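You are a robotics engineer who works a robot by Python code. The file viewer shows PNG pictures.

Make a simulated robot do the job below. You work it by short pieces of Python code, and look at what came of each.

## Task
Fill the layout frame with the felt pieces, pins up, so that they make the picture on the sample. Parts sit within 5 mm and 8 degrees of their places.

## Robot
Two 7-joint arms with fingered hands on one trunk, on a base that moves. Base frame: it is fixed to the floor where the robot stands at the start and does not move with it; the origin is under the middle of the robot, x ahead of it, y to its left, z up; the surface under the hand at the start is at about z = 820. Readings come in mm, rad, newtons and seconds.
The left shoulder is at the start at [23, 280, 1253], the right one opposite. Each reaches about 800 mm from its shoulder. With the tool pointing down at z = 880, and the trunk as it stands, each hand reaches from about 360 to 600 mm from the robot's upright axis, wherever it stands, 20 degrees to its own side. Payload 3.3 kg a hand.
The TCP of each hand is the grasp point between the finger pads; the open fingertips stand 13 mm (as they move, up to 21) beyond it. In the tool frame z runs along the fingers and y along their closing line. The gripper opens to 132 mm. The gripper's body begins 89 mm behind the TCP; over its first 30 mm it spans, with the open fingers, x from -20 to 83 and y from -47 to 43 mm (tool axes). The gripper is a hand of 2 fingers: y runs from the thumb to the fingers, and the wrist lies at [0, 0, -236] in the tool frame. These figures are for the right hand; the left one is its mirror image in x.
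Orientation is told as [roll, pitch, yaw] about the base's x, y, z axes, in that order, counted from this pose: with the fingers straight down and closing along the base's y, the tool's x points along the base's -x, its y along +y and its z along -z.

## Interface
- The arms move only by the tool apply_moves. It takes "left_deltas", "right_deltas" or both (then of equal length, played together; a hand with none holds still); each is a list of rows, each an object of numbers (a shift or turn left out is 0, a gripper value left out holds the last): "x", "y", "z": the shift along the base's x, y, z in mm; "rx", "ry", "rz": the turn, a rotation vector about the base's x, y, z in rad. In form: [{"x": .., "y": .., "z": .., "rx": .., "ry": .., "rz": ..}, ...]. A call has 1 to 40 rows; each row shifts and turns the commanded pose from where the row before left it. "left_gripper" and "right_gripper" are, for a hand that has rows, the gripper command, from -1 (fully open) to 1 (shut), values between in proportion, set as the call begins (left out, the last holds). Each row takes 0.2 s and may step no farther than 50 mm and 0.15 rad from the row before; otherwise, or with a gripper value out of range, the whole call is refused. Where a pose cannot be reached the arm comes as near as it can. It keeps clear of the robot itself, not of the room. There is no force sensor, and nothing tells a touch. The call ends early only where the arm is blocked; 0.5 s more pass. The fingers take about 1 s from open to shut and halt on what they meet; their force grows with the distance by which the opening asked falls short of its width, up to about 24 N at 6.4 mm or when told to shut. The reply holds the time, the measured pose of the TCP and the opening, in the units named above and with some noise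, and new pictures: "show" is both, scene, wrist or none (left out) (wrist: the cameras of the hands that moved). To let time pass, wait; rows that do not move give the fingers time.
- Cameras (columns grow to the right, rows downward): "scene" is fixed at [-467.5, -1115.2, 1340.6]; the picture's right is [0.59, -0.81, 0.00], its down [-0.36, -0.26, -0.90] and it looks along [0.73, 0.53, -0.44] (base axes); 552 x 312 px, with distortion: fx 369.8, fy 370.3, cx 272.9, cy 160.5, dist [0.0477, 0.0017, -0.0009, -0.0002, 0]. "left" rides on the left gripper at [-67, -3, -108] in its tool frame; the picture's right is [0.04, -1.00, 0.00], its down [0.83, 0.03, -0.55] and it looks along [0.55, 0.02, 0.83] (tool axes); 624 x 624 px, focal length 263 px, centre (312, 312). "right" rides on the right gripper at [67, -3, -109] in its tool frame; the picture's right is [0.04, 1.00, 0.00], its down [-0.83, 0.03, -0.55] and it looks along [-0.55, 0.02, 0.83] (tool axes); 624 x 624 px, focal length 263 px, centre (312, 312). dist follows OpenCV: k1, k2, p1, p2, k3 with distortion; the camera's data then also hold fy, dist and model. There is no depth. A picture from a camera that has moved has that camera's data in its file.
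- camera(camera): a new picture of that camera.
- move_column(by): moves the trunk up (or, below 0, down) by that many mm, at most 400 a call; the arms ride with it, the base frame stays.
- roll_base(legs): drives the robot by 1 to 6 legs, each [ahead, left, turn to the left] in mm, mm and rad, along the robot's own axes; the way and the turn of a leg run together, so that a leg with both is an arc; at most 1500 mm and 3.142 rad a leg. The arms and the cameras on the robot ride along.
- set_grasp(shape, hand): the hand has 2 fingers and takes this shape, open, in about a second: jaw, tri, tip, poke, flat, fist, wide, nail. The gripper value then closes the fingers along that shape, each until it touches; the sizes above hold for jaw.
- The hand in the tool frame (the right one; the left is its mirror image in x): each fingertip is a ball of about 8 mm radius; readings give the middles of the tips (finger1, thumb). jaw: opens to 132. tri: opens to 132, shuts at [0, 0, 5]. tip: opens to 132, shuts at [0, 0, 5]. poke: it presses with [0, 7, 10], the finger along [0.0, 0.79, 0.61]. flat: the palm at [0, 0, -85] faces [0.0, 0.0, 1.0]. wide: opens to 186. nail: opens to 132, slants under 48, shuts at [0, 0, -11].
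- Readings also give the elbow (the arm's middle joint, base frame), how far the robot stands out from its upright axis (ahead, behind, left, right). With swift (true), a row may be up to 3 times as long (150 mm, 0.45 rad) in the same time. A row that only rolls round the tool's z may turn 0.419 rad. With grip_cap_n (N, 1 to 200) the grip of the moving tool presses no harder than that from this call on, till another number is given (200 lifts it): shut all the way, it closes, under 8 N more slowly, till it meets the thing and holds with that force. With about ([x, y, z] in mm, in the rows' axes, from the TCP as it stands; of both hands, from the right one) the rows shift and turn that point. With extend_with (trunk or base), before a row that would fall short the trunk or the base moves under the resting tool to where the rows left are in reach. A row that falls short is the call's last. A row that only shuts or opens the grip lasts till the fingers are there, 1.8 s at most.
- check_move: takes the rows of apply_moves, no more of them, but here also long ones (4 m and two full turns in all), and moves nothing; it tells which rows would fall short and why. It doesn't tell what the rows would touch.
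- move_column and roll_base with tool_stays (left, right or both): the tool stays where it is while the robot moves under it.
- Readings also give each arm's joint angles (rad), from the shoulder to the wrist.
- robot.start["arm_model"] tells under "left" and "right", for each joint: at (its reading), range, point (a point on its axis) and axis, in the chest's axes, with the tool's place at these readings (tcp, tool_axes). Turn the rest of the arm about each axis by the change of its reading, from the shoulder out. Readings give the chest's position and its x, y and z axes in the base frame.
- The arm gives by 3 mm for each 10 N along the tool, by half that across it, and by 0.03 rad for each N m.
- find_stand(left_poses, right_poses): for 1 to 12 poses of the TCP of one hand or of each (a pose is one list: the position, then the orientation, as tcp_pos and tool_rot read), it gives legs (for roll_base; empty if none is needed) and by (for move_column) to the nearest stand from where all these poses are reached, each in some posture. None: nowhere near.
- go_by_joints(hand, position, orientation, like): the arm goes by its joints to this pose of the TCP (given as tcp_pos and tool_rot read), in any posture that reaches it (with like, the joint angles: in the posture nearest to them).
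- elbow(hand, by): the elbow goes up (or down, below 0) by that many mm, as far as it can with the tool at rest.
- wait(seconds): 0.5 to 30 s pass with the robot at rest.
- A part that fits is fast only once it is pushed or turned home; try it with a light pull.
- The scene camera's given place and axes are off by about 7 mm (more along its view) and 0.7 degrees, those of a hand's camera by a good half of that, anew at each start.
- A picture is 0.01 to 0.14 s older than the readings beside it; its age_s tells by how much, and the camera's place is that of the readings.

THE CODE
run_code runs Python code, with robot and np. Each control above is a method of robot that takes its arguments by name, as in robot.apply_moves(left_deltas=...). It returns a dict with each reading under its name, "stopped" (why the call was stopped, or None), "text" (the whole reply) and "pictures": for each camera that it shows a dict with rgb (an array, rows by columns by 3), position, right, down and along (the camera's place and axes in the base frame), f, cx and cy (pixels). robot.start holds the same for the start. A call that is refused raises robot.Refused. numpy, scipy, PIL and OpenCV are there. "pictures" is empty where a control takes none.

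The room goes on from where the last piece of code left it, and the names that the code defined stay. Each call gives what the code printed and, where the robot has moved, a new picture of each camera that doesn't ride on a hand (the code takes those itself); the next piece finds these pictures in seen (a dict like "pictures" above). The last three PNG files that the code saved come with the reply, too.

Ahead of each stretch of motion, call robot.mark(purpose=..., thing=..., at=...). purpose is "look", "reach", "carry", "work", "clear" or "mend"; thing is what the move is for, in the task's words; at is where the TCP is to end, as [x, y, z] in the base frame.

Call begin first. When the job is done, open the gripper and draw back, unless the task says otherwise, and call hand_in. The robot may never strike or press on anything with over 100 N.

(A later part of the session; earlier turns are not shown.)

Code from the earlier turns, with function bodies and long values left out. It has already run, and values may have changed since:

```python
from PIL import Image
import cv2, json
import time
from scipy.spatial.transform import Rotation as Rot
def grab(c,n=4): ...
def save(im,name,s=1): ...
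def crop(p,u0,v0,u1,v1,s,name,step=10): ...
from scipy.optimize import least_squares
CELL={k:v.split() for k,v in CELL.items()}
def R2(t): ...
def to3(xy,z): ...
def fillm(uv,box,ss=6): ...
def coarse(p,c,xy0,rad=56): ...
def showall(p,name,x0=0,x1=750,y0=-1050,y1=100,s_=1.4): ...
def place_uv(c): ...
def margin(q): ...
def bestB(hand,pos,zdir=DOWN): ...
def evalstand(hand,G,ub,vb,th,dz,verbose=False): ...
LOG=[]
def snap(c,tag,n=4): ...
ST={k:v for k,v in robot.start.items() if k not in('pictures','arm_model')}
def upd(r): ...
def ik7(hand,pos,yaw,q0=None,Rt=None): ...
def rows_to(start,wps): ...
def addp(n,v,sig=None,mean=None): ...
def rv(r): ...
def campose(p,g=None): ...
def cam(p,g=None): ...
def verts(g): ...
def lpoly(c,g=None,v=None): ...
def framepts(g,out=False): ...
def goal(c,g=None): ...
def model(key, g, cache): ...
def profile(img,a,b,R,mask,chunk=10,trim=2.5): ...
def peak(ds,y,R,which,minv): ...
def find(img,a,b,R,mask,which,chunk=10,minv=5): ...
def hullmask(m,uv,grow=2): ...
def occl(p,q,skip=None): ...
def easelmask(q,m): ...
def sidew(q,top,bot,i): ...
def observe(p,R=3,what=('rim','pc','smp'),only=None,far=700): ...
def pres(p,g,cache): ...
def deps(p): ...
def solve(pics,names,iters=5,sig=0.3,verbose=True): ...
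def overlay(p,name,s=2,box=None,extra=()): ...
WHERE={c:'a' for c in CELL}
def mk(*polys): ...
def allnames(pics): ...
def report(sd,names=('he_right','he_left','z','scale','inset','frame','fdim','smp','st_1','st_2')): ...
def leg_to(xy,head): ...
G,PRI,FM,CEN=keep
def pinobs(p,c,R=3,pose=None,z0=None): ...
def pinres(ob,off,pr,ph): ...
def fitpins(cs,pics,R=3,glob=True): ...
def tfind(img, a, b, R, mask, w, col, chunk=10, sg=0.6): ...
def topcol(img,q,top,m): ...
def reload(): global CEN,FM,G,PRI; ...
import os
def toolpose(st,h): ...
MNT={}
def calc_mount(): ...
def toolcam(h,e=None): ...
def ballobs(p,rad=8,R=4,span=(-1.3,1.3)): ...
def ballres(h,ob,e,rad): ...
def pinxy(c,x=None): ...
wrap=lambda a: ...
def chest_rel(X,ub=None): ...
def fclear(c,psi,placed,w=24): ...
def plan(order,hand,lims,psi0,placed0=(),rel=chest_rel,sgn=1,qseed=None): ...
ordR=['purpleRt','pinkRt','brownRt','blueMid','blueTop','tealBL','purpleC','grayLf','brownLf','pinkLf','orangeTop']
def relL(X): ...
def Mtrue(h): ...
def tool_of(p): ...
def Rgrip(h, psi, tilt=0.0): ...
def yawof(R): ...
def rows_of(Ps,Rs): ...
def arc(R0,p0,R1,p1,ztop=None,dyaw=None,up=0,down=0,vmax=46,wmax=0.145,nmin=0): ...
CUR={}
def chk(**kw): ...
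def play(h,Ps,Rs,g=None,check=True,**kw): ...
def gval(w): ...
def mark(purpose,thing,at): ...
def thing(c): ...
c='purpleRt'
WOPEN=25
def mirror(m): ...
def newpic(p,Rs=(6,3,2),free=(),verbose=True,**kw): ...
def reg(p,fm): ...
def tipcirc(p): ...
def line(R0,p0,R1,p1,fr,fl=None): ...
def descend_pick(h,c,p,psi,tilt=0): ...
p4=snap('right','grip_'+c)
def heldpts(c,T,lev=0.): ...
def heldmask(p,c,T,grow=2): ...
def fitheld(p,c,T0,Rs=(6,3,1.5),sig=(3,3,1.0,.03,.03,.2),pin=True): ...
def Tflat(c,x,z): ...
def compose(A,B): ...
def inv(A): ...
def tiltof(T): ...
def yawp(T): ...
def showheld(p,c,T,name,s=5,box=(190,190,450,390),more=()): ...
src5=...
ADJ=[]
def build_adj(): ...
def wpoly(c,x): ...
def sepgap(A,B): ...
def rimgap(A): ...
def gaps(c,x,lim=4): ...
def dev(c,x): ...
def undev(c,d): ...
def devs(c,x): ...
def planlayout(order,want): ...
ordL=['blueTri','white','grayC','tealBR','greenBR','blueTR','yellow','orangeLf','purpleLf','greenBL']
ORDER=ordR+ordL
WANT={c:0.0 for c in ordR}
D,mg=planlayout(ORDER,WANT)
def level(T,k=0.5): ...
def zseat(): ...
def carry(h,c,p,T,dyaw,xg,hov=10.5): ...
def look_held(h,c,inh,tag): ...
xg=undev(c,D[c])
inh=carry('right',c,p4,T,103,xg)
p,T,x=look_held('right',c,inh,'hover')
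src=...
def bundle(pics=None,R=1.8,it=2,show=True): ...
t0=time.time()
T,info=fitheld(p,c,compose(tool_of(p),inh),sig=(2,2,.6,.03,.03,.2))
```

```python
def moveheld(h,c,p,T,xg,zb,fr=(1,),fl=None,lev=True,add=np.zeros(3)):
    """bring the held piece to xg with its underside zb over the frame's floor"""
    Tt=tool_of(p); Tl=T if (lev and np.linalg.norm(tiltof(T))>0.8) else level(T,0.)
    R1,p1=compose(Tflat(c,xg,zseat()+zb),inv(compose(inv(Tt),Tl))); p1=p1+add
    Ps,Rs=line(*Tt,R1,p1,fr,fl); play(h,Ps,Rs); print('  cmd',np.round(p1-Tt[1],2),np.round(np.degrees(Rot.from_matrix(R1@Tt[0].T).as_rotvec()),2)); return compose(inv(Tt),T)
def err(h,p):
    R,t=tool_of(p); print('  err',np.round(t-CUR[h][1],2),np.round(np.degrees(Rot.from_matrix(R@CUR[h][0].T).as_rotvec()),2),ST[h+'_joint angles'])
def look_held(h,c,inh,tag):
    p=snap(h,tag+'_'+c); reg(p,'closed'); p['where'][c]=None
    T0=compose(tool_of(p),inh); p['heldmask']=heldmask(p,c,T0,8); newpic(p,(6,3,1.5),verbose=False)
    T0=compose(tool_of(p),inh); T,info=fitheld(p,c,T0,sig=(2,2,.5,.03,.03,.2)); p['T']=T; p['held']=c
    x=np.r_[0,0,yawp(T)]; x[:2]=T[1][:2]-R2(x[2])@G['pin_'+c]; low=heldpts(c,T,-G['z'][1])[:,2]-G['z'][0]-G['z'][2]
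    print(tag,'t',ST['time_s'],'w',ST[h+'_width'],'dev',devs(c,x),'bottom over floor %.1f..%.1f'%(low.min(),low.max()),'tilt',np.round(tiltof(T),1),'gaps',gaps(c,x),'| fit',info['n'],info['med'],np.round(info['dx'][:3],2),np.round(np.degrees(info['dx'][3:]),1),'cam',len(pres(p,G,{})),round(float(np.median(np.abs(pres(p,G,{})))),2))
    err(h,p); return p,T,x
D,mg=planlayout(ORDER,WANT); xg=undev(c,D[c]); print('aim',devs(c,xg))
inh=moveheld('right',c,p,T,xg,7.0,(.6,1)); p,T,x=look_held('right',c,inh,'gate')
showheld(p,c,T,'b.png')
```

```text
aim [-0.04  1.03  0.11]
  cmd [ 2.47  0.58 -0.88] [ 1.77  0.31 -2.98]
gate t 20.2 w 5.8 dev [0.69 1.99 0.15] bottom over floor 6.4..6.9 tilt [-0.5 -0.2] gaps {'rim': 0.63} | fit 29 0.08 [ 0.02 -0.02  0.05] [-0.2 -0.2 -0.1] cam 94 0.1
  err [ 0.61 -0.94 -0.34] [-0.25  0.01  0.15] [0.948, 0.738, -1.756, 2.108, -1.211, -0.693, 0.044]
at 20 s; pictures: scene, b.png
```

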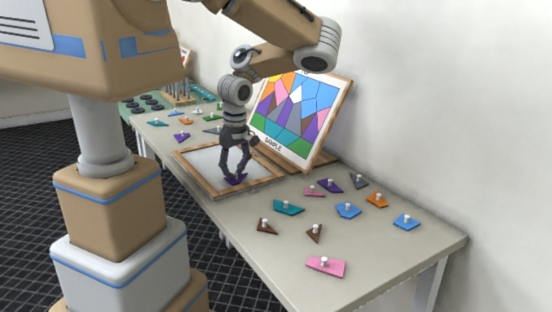

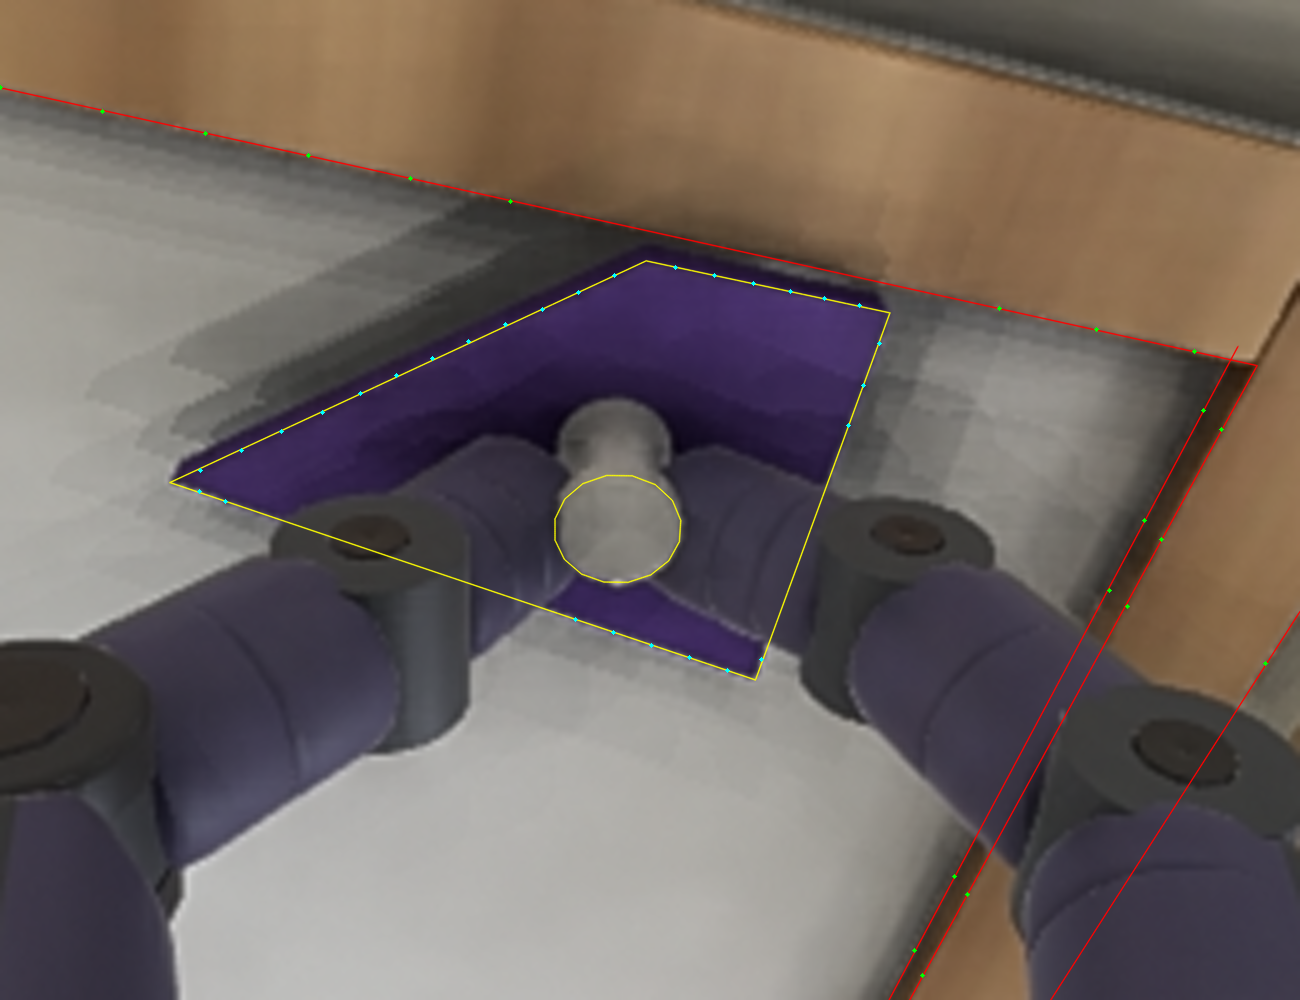

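```python
r=upd(robot.wait(seconds=0.5)); p,T,x=look_held('right',c,inh,'wait')
r=upd(robot.wait(seconds=0.5)); p,T,x=look_held('right',c,inh,'wait')
```

```text
wait t 20.7 w 5.8 dev [0.63 1.85 0.13] bottom over floor 6.5..7.0 tilt [-0.5 -0.2] gaps {'rim': 0.7} | fit 29 0.06 [ 0.01 -0.01  0.04] [-0.2 -0.2 -0.1] cam 95 0.08
  err [ 0.51 -0.85 -0.26] [-0.23 -0.01  0.15] [0.948, 0.74, -1.754, 2.108, -1.21, -0.695, 0.042]
wait t 21.2 w 5.8 dev [0.73 1.86 0.13] bottom over floor 6.4..7.0 tilt [-0.5 -0.2] gaps {'rim': 0.6} | fit 29 0.07 [ 0.02 -0.01  0.04] [-0.2 -0.2 -0.1] cam 94 0.09
  err [ 0.48 -0.94 -0.28] [-0.24 -0.01  0.15] [0.948, 0.74, -1.754, 2.108, -1.21, -0.695, 0.042]
at 21 s; pictures: scene
```

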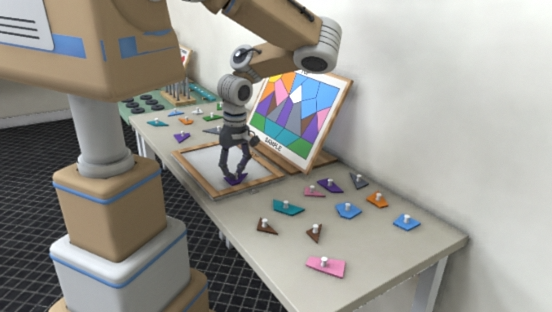

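```python
inh=moveheld('right',c,p,T,xg,-0.3,(.3,.7,1),(.8,1,1)); p,T,x=look_held('right',c,inh,'seat')
showheld(p,c,T,'b.png')
```

```text
cmd [-0.5   1.02 -7.07] [-0.   -0.   -0.03]
seat t 22.1 w 5.9 dev [-0.34  0.56  0.07] bottom over floor -0.1..0.4 tilt [-0.4  0.3] gaps {'rim': 1.7} | fit 29 0.09 [ 0.02  0.21 -0.19] [ 0.1  0.5 -0.1] cam 89 0.11
  err [-0.34  0.25  0.63] [-0.04  0.05  0.02] [0.93, 0.733, -1.758, 2.084, -1.187, -0.703, 0.016]
at 22 s; pictures: scene, b.png
```

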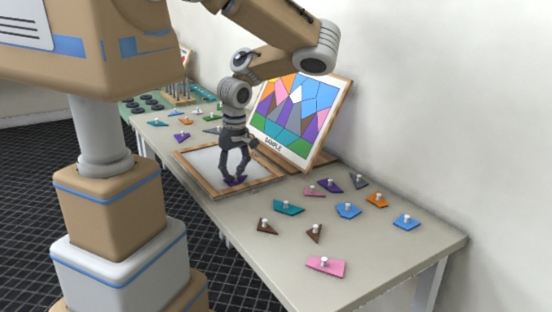

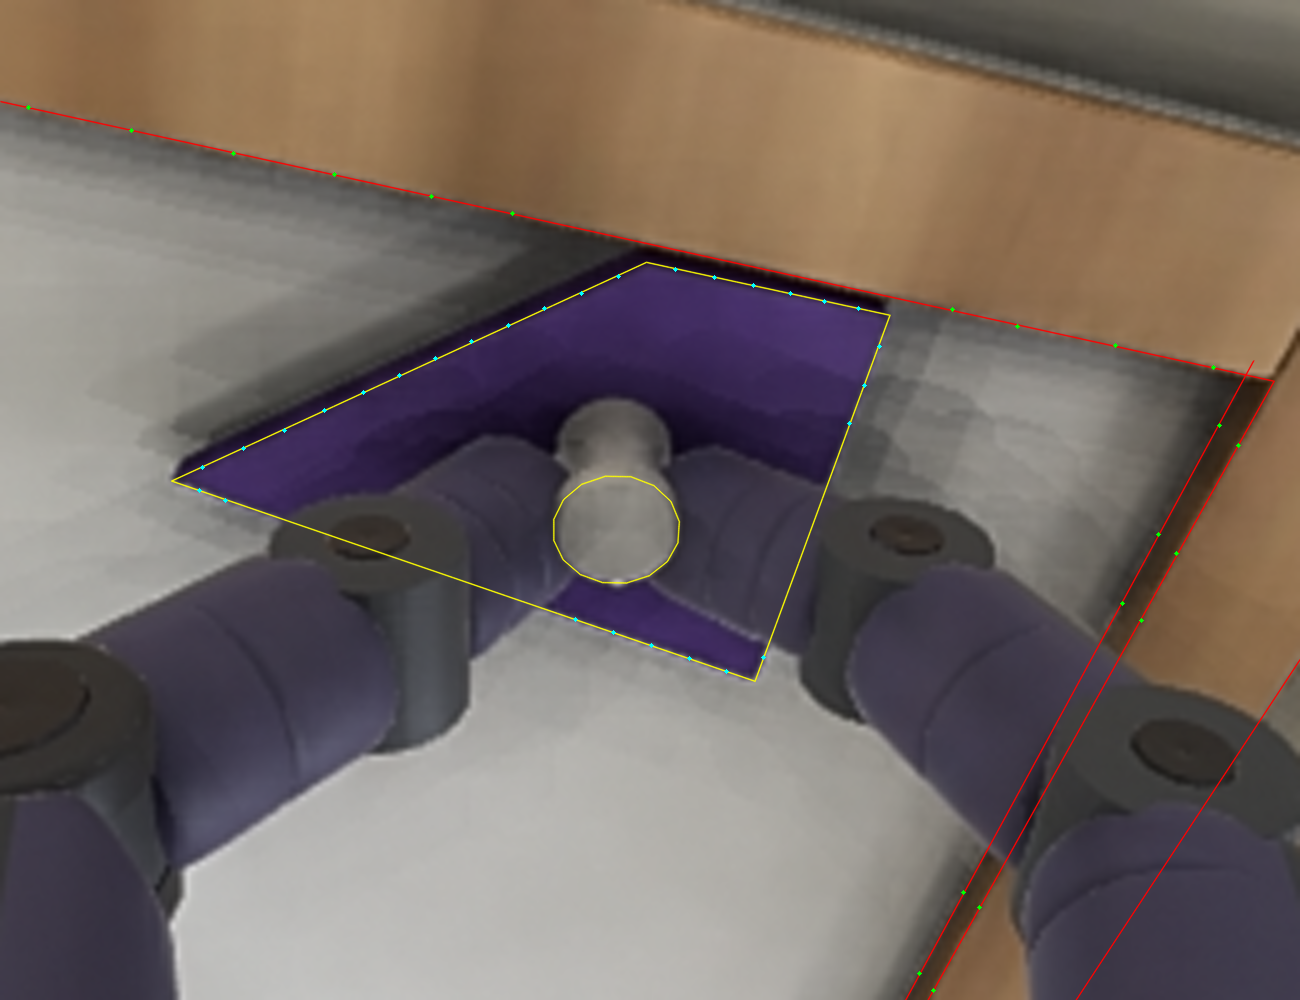

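```python
src=src.replace("i=[j for j in i if y[j]>0.45*m and (y[j]>9 or y[j]==m)]","i=[j for j in i if y[j]>(0.22 if which=='first' else 0.45)*m and (y[j]>9 or y[j]==m)]")
src=src.replace("def ed(Pg,i,Rr,which,chunk=10,im=None):","def ed(Pg,i,Rr,which,chunk=10,im=None,minv=5):").replace("a,b,Rr,m,which,chunk)","a,b,Rr,m,which,chunk,minv)")
src=src.replace("ed(top,i,R,'first'),1.2)","ed(top,i,min(R,2.5),'first',10,None,0.09*np.linalg.norm(col)),1.2)")
reload()
def release(h,c,x,ep='b'):
    mark('clear',thing(c),CUR[h][1]+[0,0,35])
    upd(robot.apply_moves(**{h+'_deltas':[{},{}],h+'_gripper':gval(WOPEN)}))
    WHERE[c]=ep; addp(ep+'_'+c,x,[1.5,1.5,.05])
    p=snap(h,'free_'+c); reg(p,'narrow' if ST[h+'_width']>22 else 'closed'); free=[e+'_'+k for k,e in WHERE.items() if e not in('a',None)]
    p['heldmask']=heldmask(p,c,Tflat(c,x,zseat()),4); newpic(p,(6,3),verbose=False); p['heldmask']=None
    newpic(p,(2.5,2,1.5),free=[ep+'_'+c],verbose=False); x=G[ep+'_'+c]
    print('free t',ST['time_s'],'w',ST[h+'_width'],'dev',devs(c,x),'gaps',gaps(c,x)); return p
p=release('right',c,x); overlay(p,'a.png',5,(190,190,450,390))
```

```text
free t 23.6 w 22.4 dev [-0.01  1.8   0.22] gaps {'rim': 1.3}
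at 24 s; pictures: scene, a.png
```

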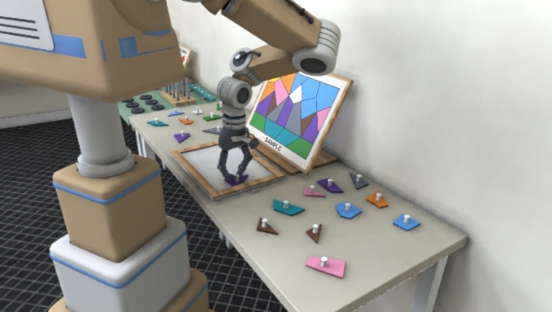

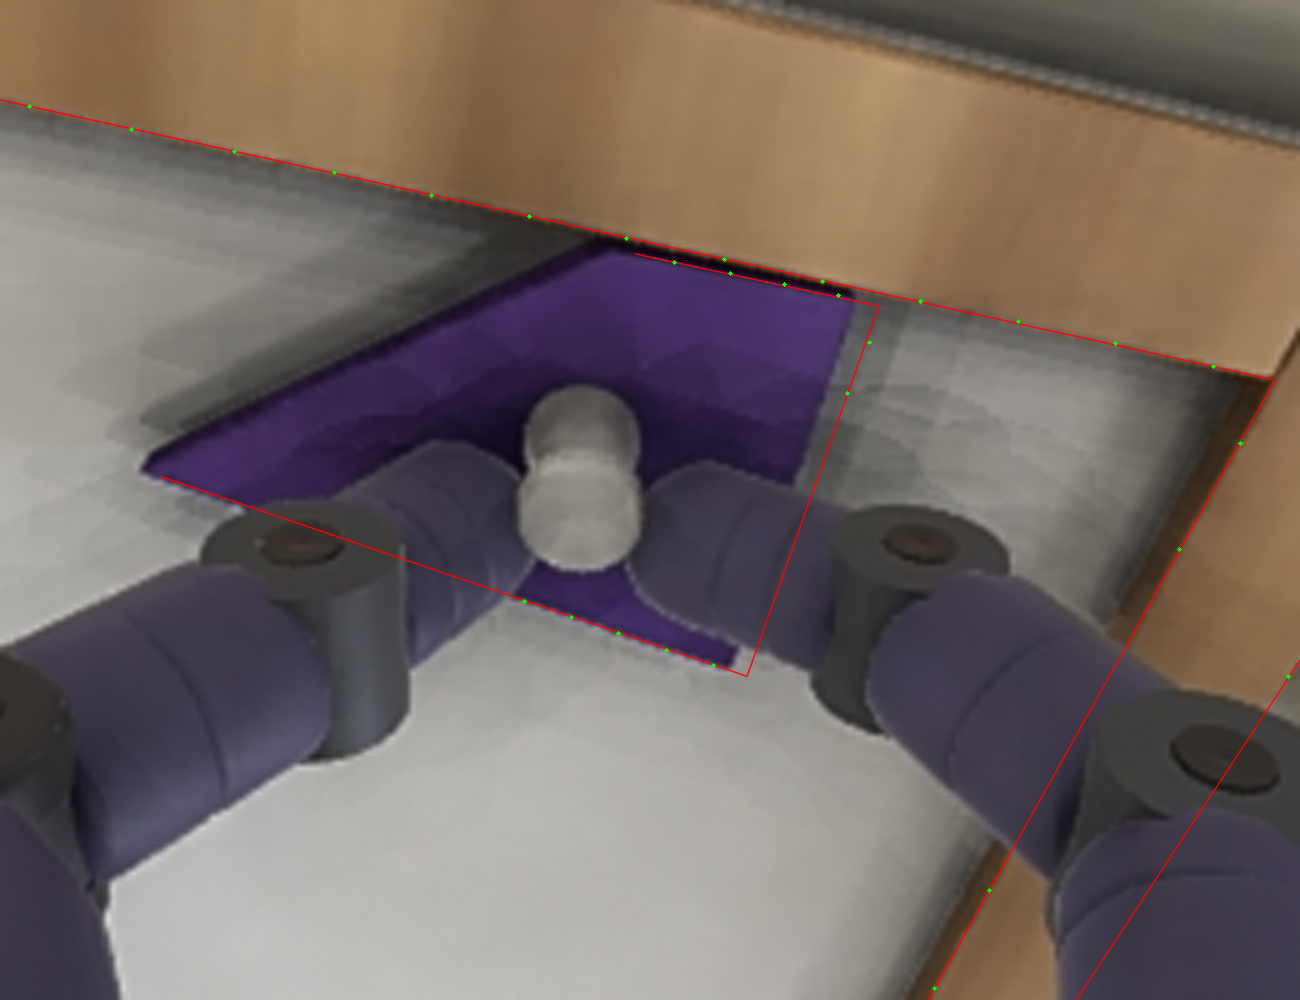

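```python
print(ST['text'])
qs=[robot.camera(camera='right')['pictures']['right'] for _ in range(6)]
print([q['age_s'] for q in qs],p['age_s'])
save(np.concatenate([q['rgb'][240:340,240:400] for q in qs[:3]]+[p['rgb'][240:340,240:400]],1),'a.png',2.5)
```

```text
time_s: 23.6
left_tcp_pos: [171.1, 140.9, 989.5]
left_tool_rot: [0.0, -0.006, 3.031]
left_width: 24.4
left_shape: jaw
left_fingertips: [[0.2, 21.6, 4.9], [0.3, -21.0, 4.8]]
left_joint angles: [1.827, 1.227, -2.162, 2.159, -1.23, -0.12, 0.621]
left_elbow: [22.9, 254.7, 1367.4]
right_tcp_pos: [201.3, -518.7, 847.3]
right_tool_rot: [0.013, -0.029, 1.381]
right_width: 22.4
right_shape: jaw
right_fingertips: [[-0.1, 7.8, 1.2], [-0.3, -16.4, 1.8]]
right_joint angles: [0.93, 0.733, -1.758, 2.086, -1.187, -0.703, 0.016]
right_elbow: [239.4, -723.6, 1208.2]
right joints allow a turn about the tool's z of: [2.967, -3.142]
trunk travel left (down, up): [-635.0, 126.0]
robot x, y, heading: [-33.0, -307.3, 0.15]
stands out: [332.0, 281.0, 618.0, 518.0]
chest position: [-29.7, -304.4, 1352.2]
chest axes: [[0.9883, 0.1527, -0.0054], [-0.1527, 0.9883, -0.0007], [0.0052, 0.0015, 1.0]]
[0.025, 0.025, 0.025, 0.025, 0.025, 0.025] 0.025
at 24 s; pictures: a.png
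```

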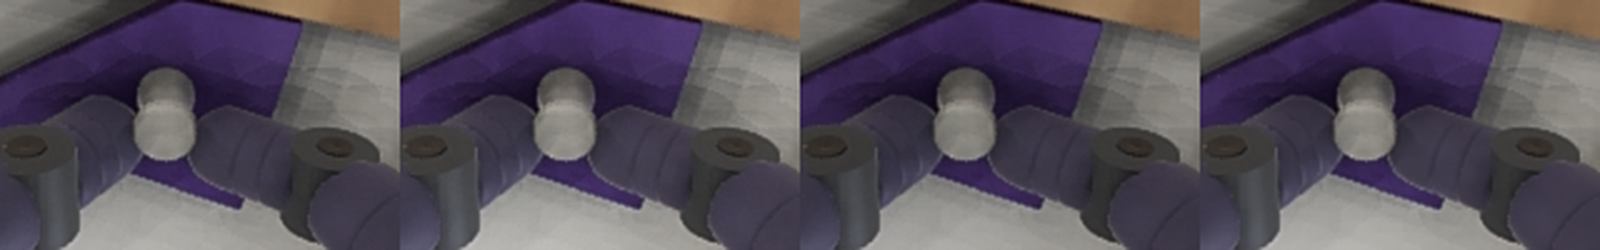

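```python
ims=[]
for i in range(2):
    r=upd(robot.wait(seconds=0.5)); print(r['time_s'],r['right_width'],r['right_fingertips'],r['right_tcp_pos'],r['right_tool_rot'])
    q=grab('right',2); ims.append(q['rgb'][200:400,140:480])
    if r['right_fingertips'][0][1]>18: break
save(np.concatenate(ims,0),'a.png',3.5)
```

```text
24.2 24.8 [[0.3, 21.2, 5.4], [-0.7, -20.7, 4.4]] [200.1, -518.5, 848.4] [0.013, -0.029, 1.381]
at 24 s; pictures: scene, a.png
```

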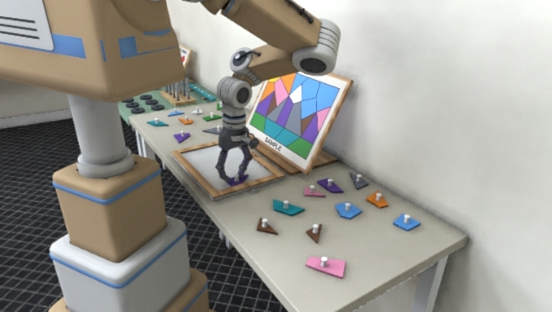

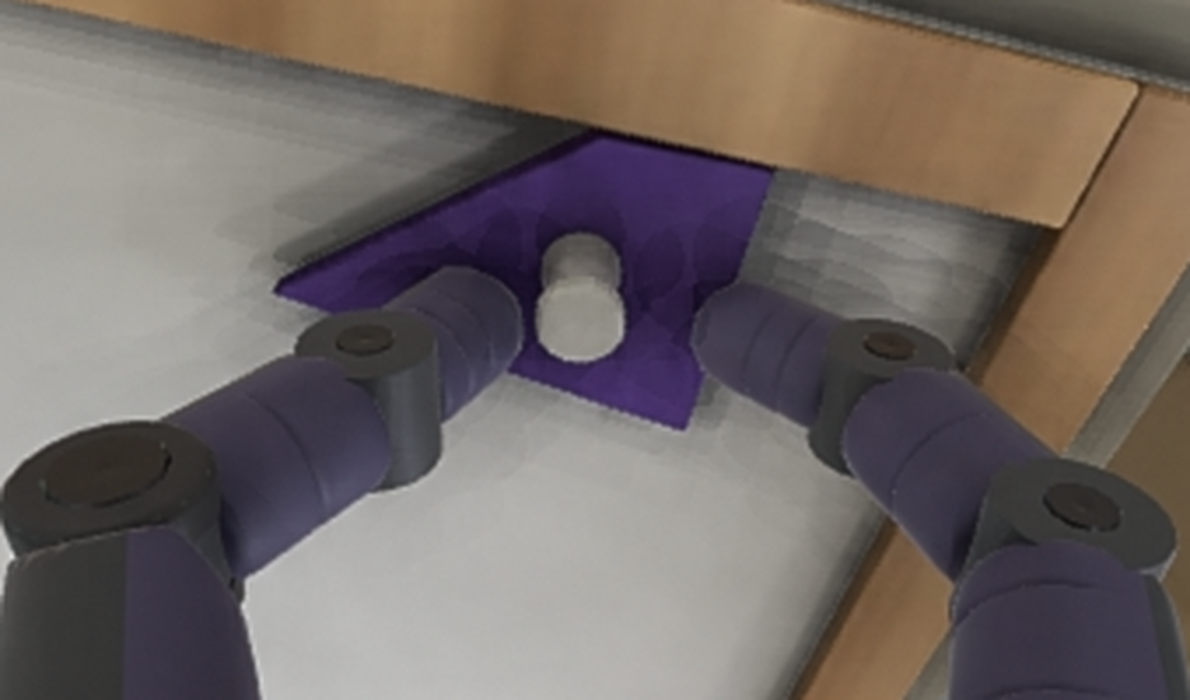

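```python
p['obs']=[]
def fitplaced(p,c,x0,ep='b',Rs=(8,4,2)):
    T,info=fitheld(p,c,Tflat(c,x0,zseat()),Rs=Rs,sig=(4,4,.15,.003,.003,.15))
    x=np.r_[0,0,yawp(T)]; x[:2]=T[1][:2]-R2(x[2])@G['pin_'+c]; return x,T,info
def lookfree(h,c,x,tag='free',ep='b'):
    p=snap(h,tag+'_'+c); reg(p,'narrow'); p['where'][c]=None; p['heldmask']=heldmask(p,c,Tflat(c,x,zseat()),9); newpic(p,(6,3,1.5),verbose=False)
    x,T,info=fitplaced(p,c,x); WHERE[c]=ep; p['where'][c]=ep; addp(ep+'_'+c,x,[1.5,1.5,.05]); p['heldmask']=None; p['T']=T
    newpic(p,(1.5,),free=[ep+'_'+c],verbose=False); x2=G[ep+'_'+c]
    print(tag,'t',ST['time_s'],'w',ST[h+'_width'],'dev',devs(c,x),devs(c,x2),'gaps',gaps(c,x2),'fit',info['n'],info['med']); return p,x2
p,x=lookfree('right',c,undev(c,np.array([0,3.5,0])))
overlay(p,'a.png',5,(190,190,450,390))
mark('mend',thing(c),tool_of(p)[1])
def fing(r,h='right'): print('  t',r['time_s'],'w',r[h+'_width'],r[h+'_fingertips'])
r=upd(robot.apply_moves(right_deltas=[{}],right_gripper=1,grip_cap_n=3)); fing(r)
for i in range(4):
    w=r['right_width']; r=upd(robot.wait(seconds=0.5)); fing(r)
    if abs(r['right_width']-w)<0.3: break
WHERE[c]=None; inh=compose(inv(tool_of(p)),Tflat(c,undev(c,np.array([-.3,.8,0])),zseat()))
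p,T,x=look_held('right',c,inh,'regrip'); showheld(p,c,T,'b.png')
```

```text
free t 24.2 w 24.8 dev [-0.    4.22  0.24] [0.15 4.22 0.32] gaps {'rim': 1.1} fit 29 0.19
  t 25.6 w 4.2 [[0.0, 9.9, 4.2], [-0.6, -10.3, 3.9]]
  t 26.1 w 4.2 [[0.0, 9.9, 4.2], [-0.8, -9.3, 4.4]]
regrip t 26.1 w 4.2 dev [0.49 1.55 1.28] bottom over floor -2.2..3.8 tilt [-3.1  4.1] gaps {'rim': 0.34} | fit 28 0.22 [-0.04 -1.24  1.2 ] [-3.1  4.1  1.3] cam 92 0.11
  err [0.11 0.59 1.2 ] [-0.03 -0.05  0.02] [0.932, 0.733, -1.758, 2.087, -1.189, -0.705, 0.019]
at 26 s; pictures: scene, a.png, b.png
```

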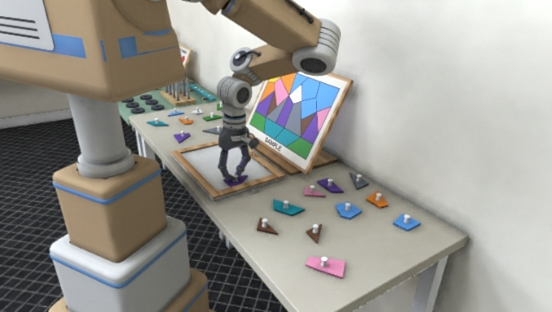

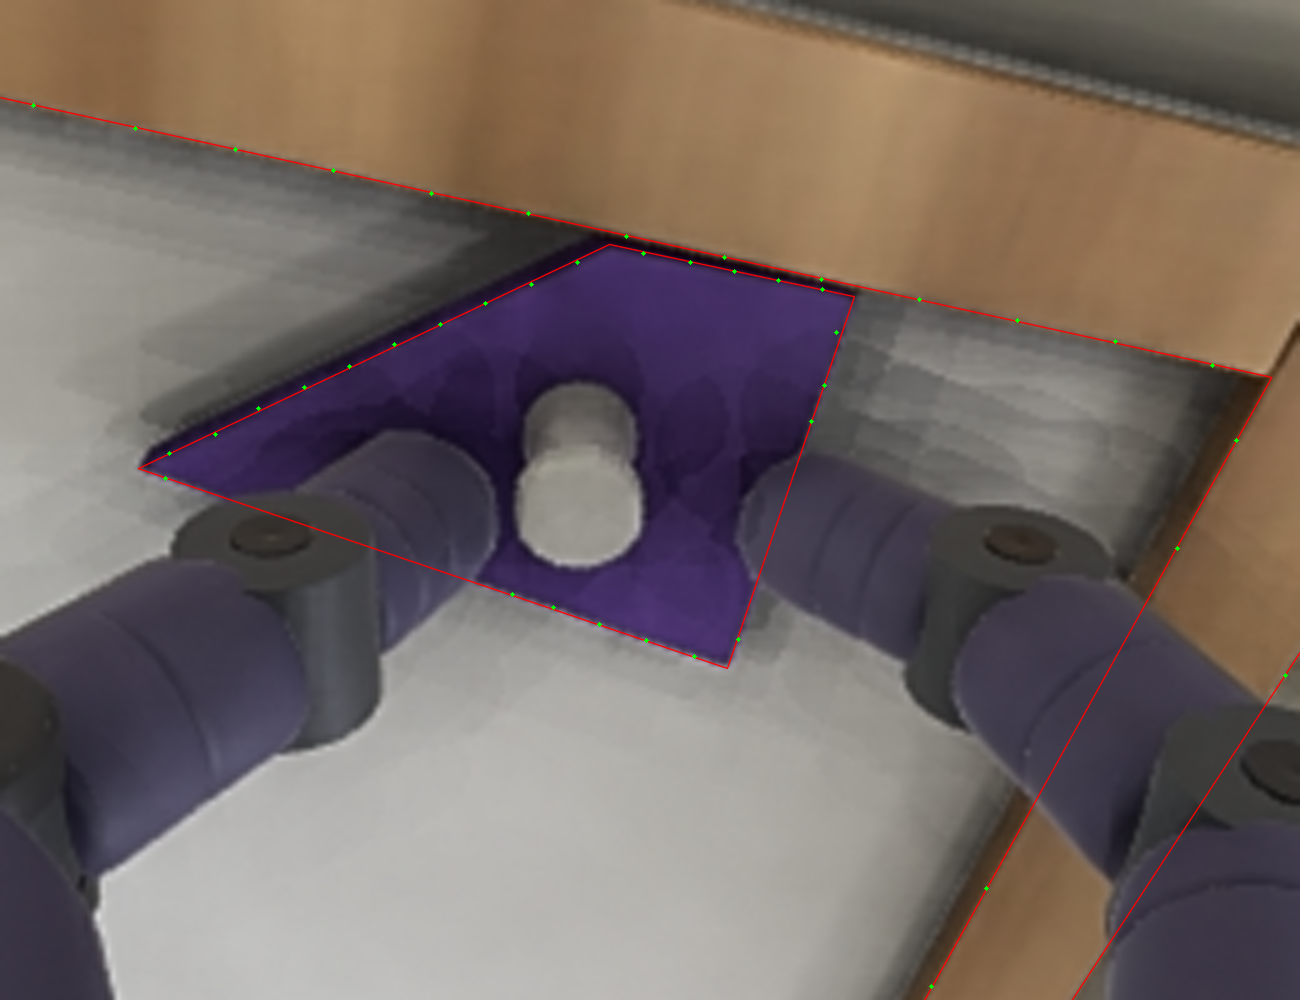

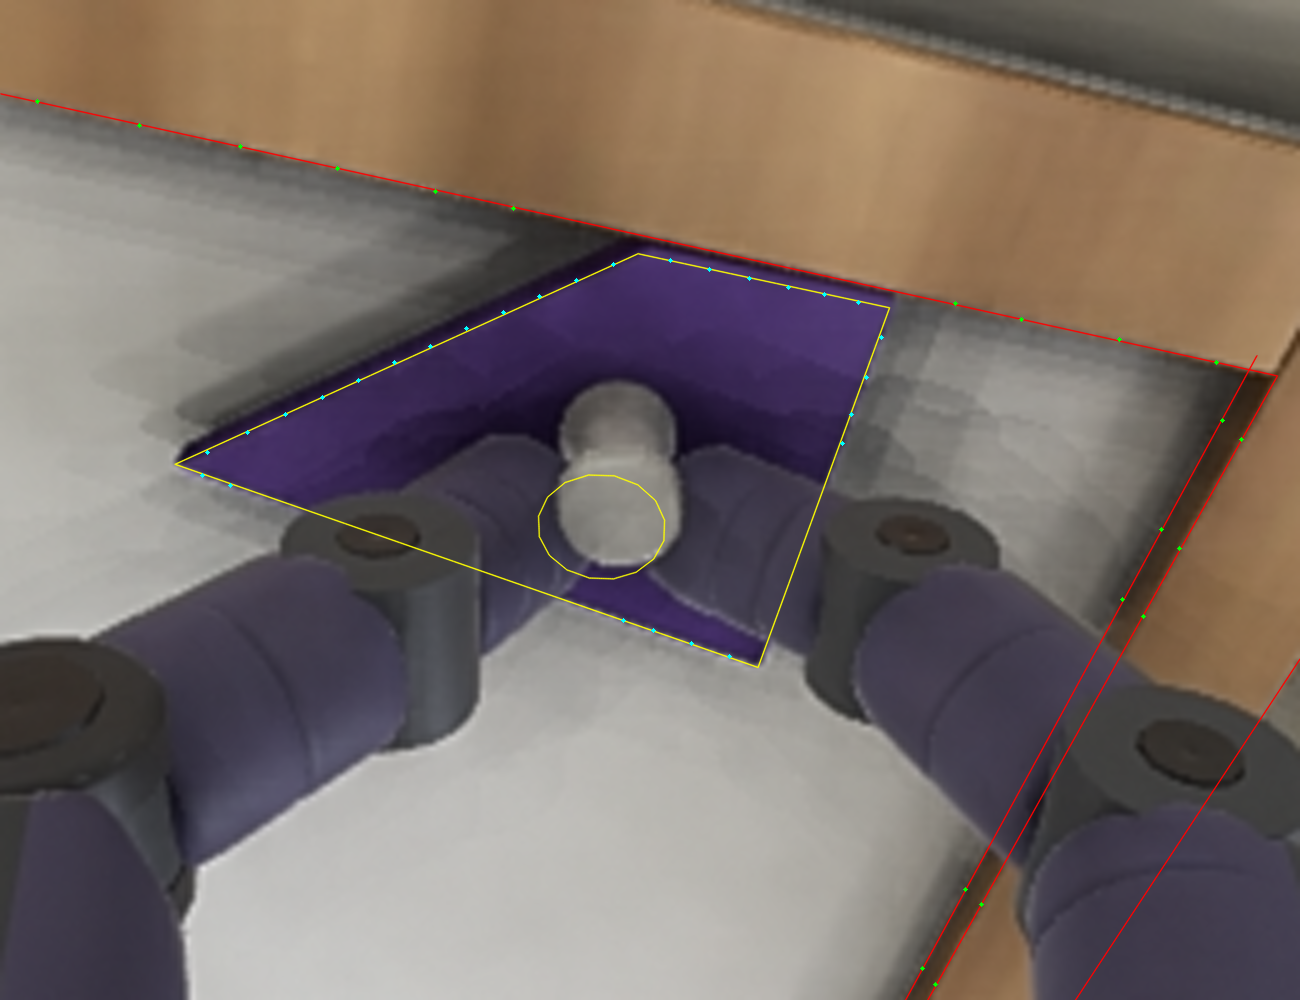

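```python
for q in LOG:
    if q['cam']=='right':
        R,t=toolpose(q['st'],'right'); print(q['id'],q['tag'],np.round(R.T@(q['position']-t),1),np.round(q['position']-t-R@[67,-3,-109],1),round(q['st']['right_tool_rot'][2],2),G['n_%d'%q['id']][:3])
T,info=fitheld(p,c,Tflat(c,undev(c,np.array([.5,.7,0])),zseat()),sig=(2,2,1,.03,.03,.2)); print(info,tiltof(T),compose(inv(tool_of(p)),T)[1])
for q in LOG:
    if 'T' in q: print(q['tag'],compose(inv(tool_of(q)),q['T'])[1])
pf=LOG[-2]
overlay(pf,'a.png',10,(250,255,390,325),tipcirc(pf)); overlay(LOG[9],'b.png',10,(250,255,390,325),tipcirc(LOG[9]))
save(np.concatenate([np.array(Image.open('a.png')),np.array(Image.open('b.png'))],0),'a.png'); os.remove('b.png')
ps=grab('scene',16); crop(ps,215,135,265,195,20,'c.png',5)
```

```text
1 start [  64.4   -3.8 -110.1] [ 2.6 -0.8  1.1] -0.0 [-0.05   0.323 -0.812]
2 up [  65.8   -3.6 -109.8] [ 1.2 -0.6  0.8] -0.0 [-0.26   0.242  0.408]
4 posture [  64.3   -4.1 -109. ] [ 1.8 -2.3 -0. ] -0.52 [-0.129  0.101  0.336]
5 rolled [  65.9   -3.  -108. ] [ 1.  -0.4 -1. ] -0.37 [ 0.26  -0.817 -0.049]
7 pre_purpleRt [  63.8   -3.  -108.5] [ 2.9 -1.1 -0.5] -0.37 [-0.421 -0.124  0.526]
9 down_purpleRt [  63.5   -4.5 -109.1] [ 2.7 -2.6  0.1] -0.37 [-0.936  0.386  0.162]
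10 down2_purpleRt [  63.5   -4.5 -109.1] [ 2.7 -2.6  0.1] -0.37 [-0.782  0.851  0.127]
11 down3_purpleRt [  65.1   -4.9 -110.1] [ 1.1 -2.5  1.1] -0.37 [ 0.405  0.523 -0.74 ]
12 grip_purpleRt [  65.8   -4.1 -108.2] [ 0.8 -1.5 -0.8] -0.37 [ 0.733 -0.593 -0.052]
13 hover_purpleRt [  67.9   -4.7 -108.7] [ 1.6 -1.2 -0.3] 1.43 [0.391 0.897 0.233]
14 gate_purpleRt [  68.2   -4.9 -109.4] [ 1.6 -1.6  0.3] 1.38 [0.012 0.661 0.12 ]
15 wait_purpleRt [  68.2   -4.7 -109.5] [ 1.4 -1.5  0.4] 1.38 [0.032 0.71  0.074]
16 wait_purpleRt [  68.1   -4.8 -109.6] [ 1.5 -1.5  0.5] 1.38 [0.012 0.642 0.074]
17 seat_purpleRt [  67.9   -2.5 -109.8] [-0.7 -0.8  0.8] 1.38 [ 1.297  0.055 -0.278]
18 free_purpleRt [  68.    -2.4 -109.7] [-0.8 -0.9  0.6] 1.38 [ 1.241  0.032 -0.288]
19 free_purpleRt [  68.    -3.5 -108.5] [ 0.3 -1.1 -0.6] 1.38 [ 1.183 -0.011  0.371]
20 regrip_purpleRt [  68.1   -4.  -107.4] [ 0.8 -1.2 -1.7] 1.38 [ 1.221 -0.037  0.499]
{'n': 28, 'edges': [(0, 4), (1, 6), (2, 12), (3, 6)], 'med': 0.14, 'dx': array([ 0.953, -0.816,  2.246, -0.066,  0.089,  0.031]), 'sd': array([0.067, 0.166, 0.358, 0.005, 0.009, 0.005])} [-3.865  5.043] [ 3.826 -0.816 14.821]
hover_purpleRt [ 3.87   0.975 15.811]
gate_purpleRt [ 2.184 -0.177 16.209]
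wait_purpleRt [ 2.18  -0.169 16.218]
wait_purpleRt [ 2.18  -0.174 16.221]
seat_purpleRt [ 1.977 -0.157 16.418]
free_purpleRt [ 3.144 -3.784 17.232]
regrip_purpleRt [ 3.425 -0.641 15.949]
at 26 s; pictures: a.png, c.png
```

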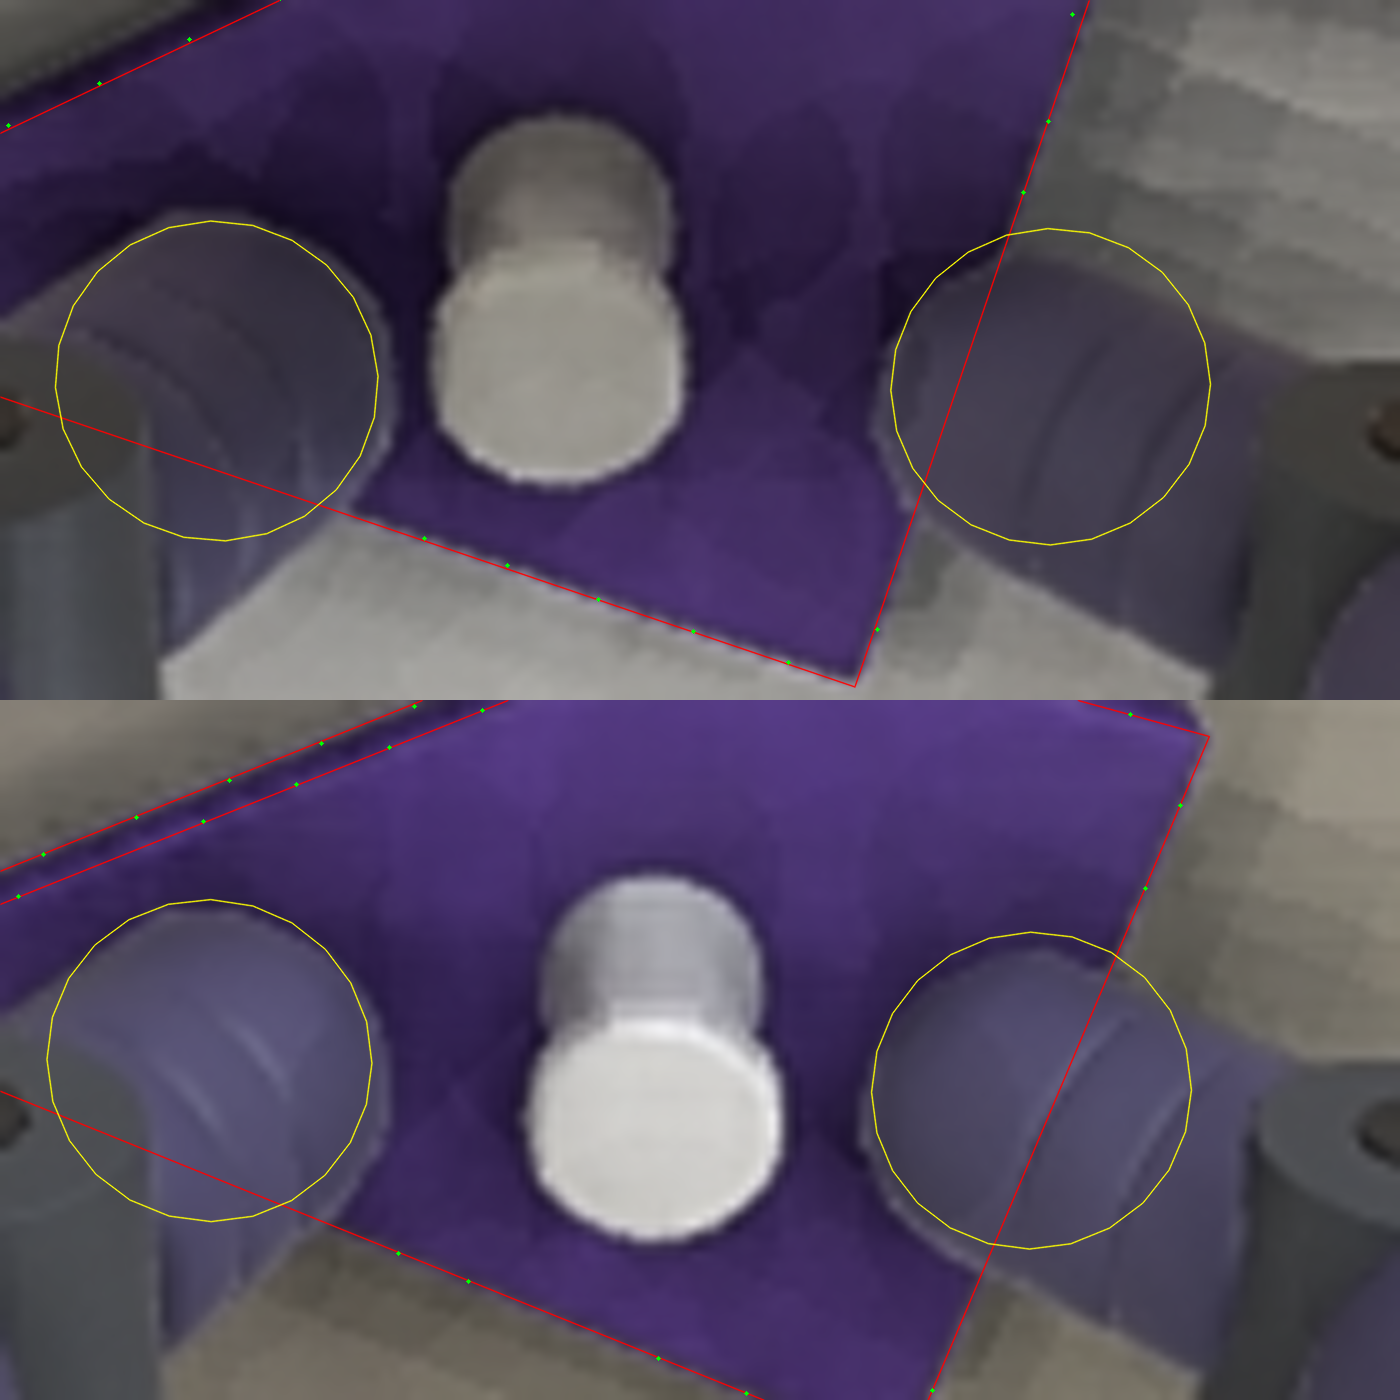

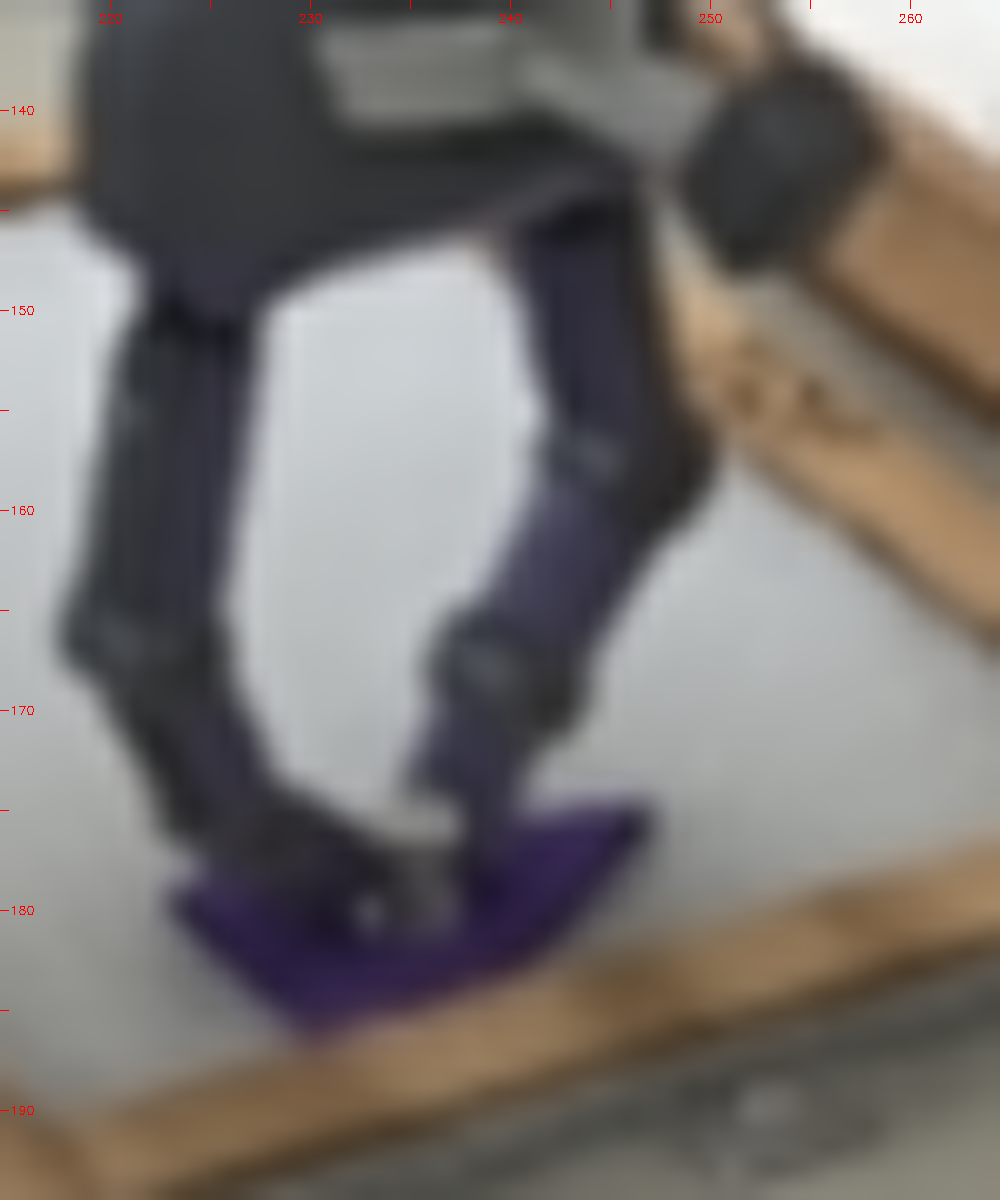

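```python
MNT['right']=(MNT['right'][0],np.array([66.55,-3.3,-109.1])); MNT['left']=(MNT['left'][0],np.array([-66.55,-3.3,-109.1]))
PRI['he_right']=(np.r_[0,2.0,-2.55,0,0,0],np.array([.5,.35,.7,.008,.008,.008])); PRI['he_left']=(np.r_[1.8,2.1,-2.7,0,0,0],np.array([.6,.5,.8,.008,.008,.008]))
for i in (15,16,18,20): LOG[i]['obs']=[]
LOG[19]['where'][c]=None; LOG[19]['heldmask']=heldmask(LOG[19],c,LOG[19]['T'],6); observe(LOG[19],1.8)
bundle(); fitpins(list(CELL),LOG,2); print(Mtrue('right')[1],Mtrue('left')[1])
CUR['right']=tool_of(p)
mark('clear',thing(c),CUR['right'][1]+[0,0,35])
r=upd(robot.apply_moves(right_deltas=[{}],right_gripper=gval(WOPEN))); fing(r)
for i in range(4):
    if r['right_fingertips'][0][1]>19: break
    r=upd(robot.wait(seconds=0.5)); fing(r)
p,x=lookfree('right',c,undev(c,np.array([1,.8,0])))
overlay(p,'a.png',5,(190,190,450,390),tipcirc(p))
```

```text
fit [(0, 92, 0.05), (1, 316, 0.06), (2, 303, 0.06), (3, 104, 0.07), (4, 294, 0.08), (5, 248, 0.06), (6, 160, 0.07), (7, 173, 0.07), (8, 79, 0.05), (9, 157, 0.07), (11, 159, 0.07), (12, 120, 0.06), (13, 93, 0.08), (14, 93, 0.1), (17, 89, 0.1), (19, 89, 0.1)]
he_right [-0.553  1.987 -2.333  0.005  0.006 -0.004] +- [0.274 0.283 0.438 0.    0.001 0.001]
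he_left [ 2.264  1.893 -3.435 -0.006 -0.003  0.001] +- [0.385 0.384 0.509 0.001 0.001 0.001]
z [818.306   5.226   8.135  13.195] +- [0.543 0.031 0.109 0.102]
scale [1.001 0.999] +- [0.003 0.003]
inset [0.558] +- [0.054]
frame [ 265.903 -426.918   -1.938] +- [0.413 0.408 0.001]
fdim [271.859 181.742  21.738] +- [0.211 0.145 0.035]
smp [ 493.955 -338.059  866.31     0.708   -1.037   -1.724    1.22     1.225] +- [0.47  0.461 0.541 0.001 0.001 0.001 0.001 0.001]
st_1 [ 0.978 -0.47  -0.012  0.     0.    -0.   ] +- [0.477 0.47  0.247 0.    0.    0.001]
[  66.165   -3.841 -112.142] [ -66.782   -5.574 -113.009]
  t 27.4 w 29.7 [[-0.2, 19.2, 5.3], [-0.5, -25.1, 3.8]]
free t 27.4 w 29.7 dev [0.79 0.89 0.12] [0.73 0.86 0.04] gaps {'rim': 0.59} fit 30 0.09
at 27 s; pictures: scene, a.png
```

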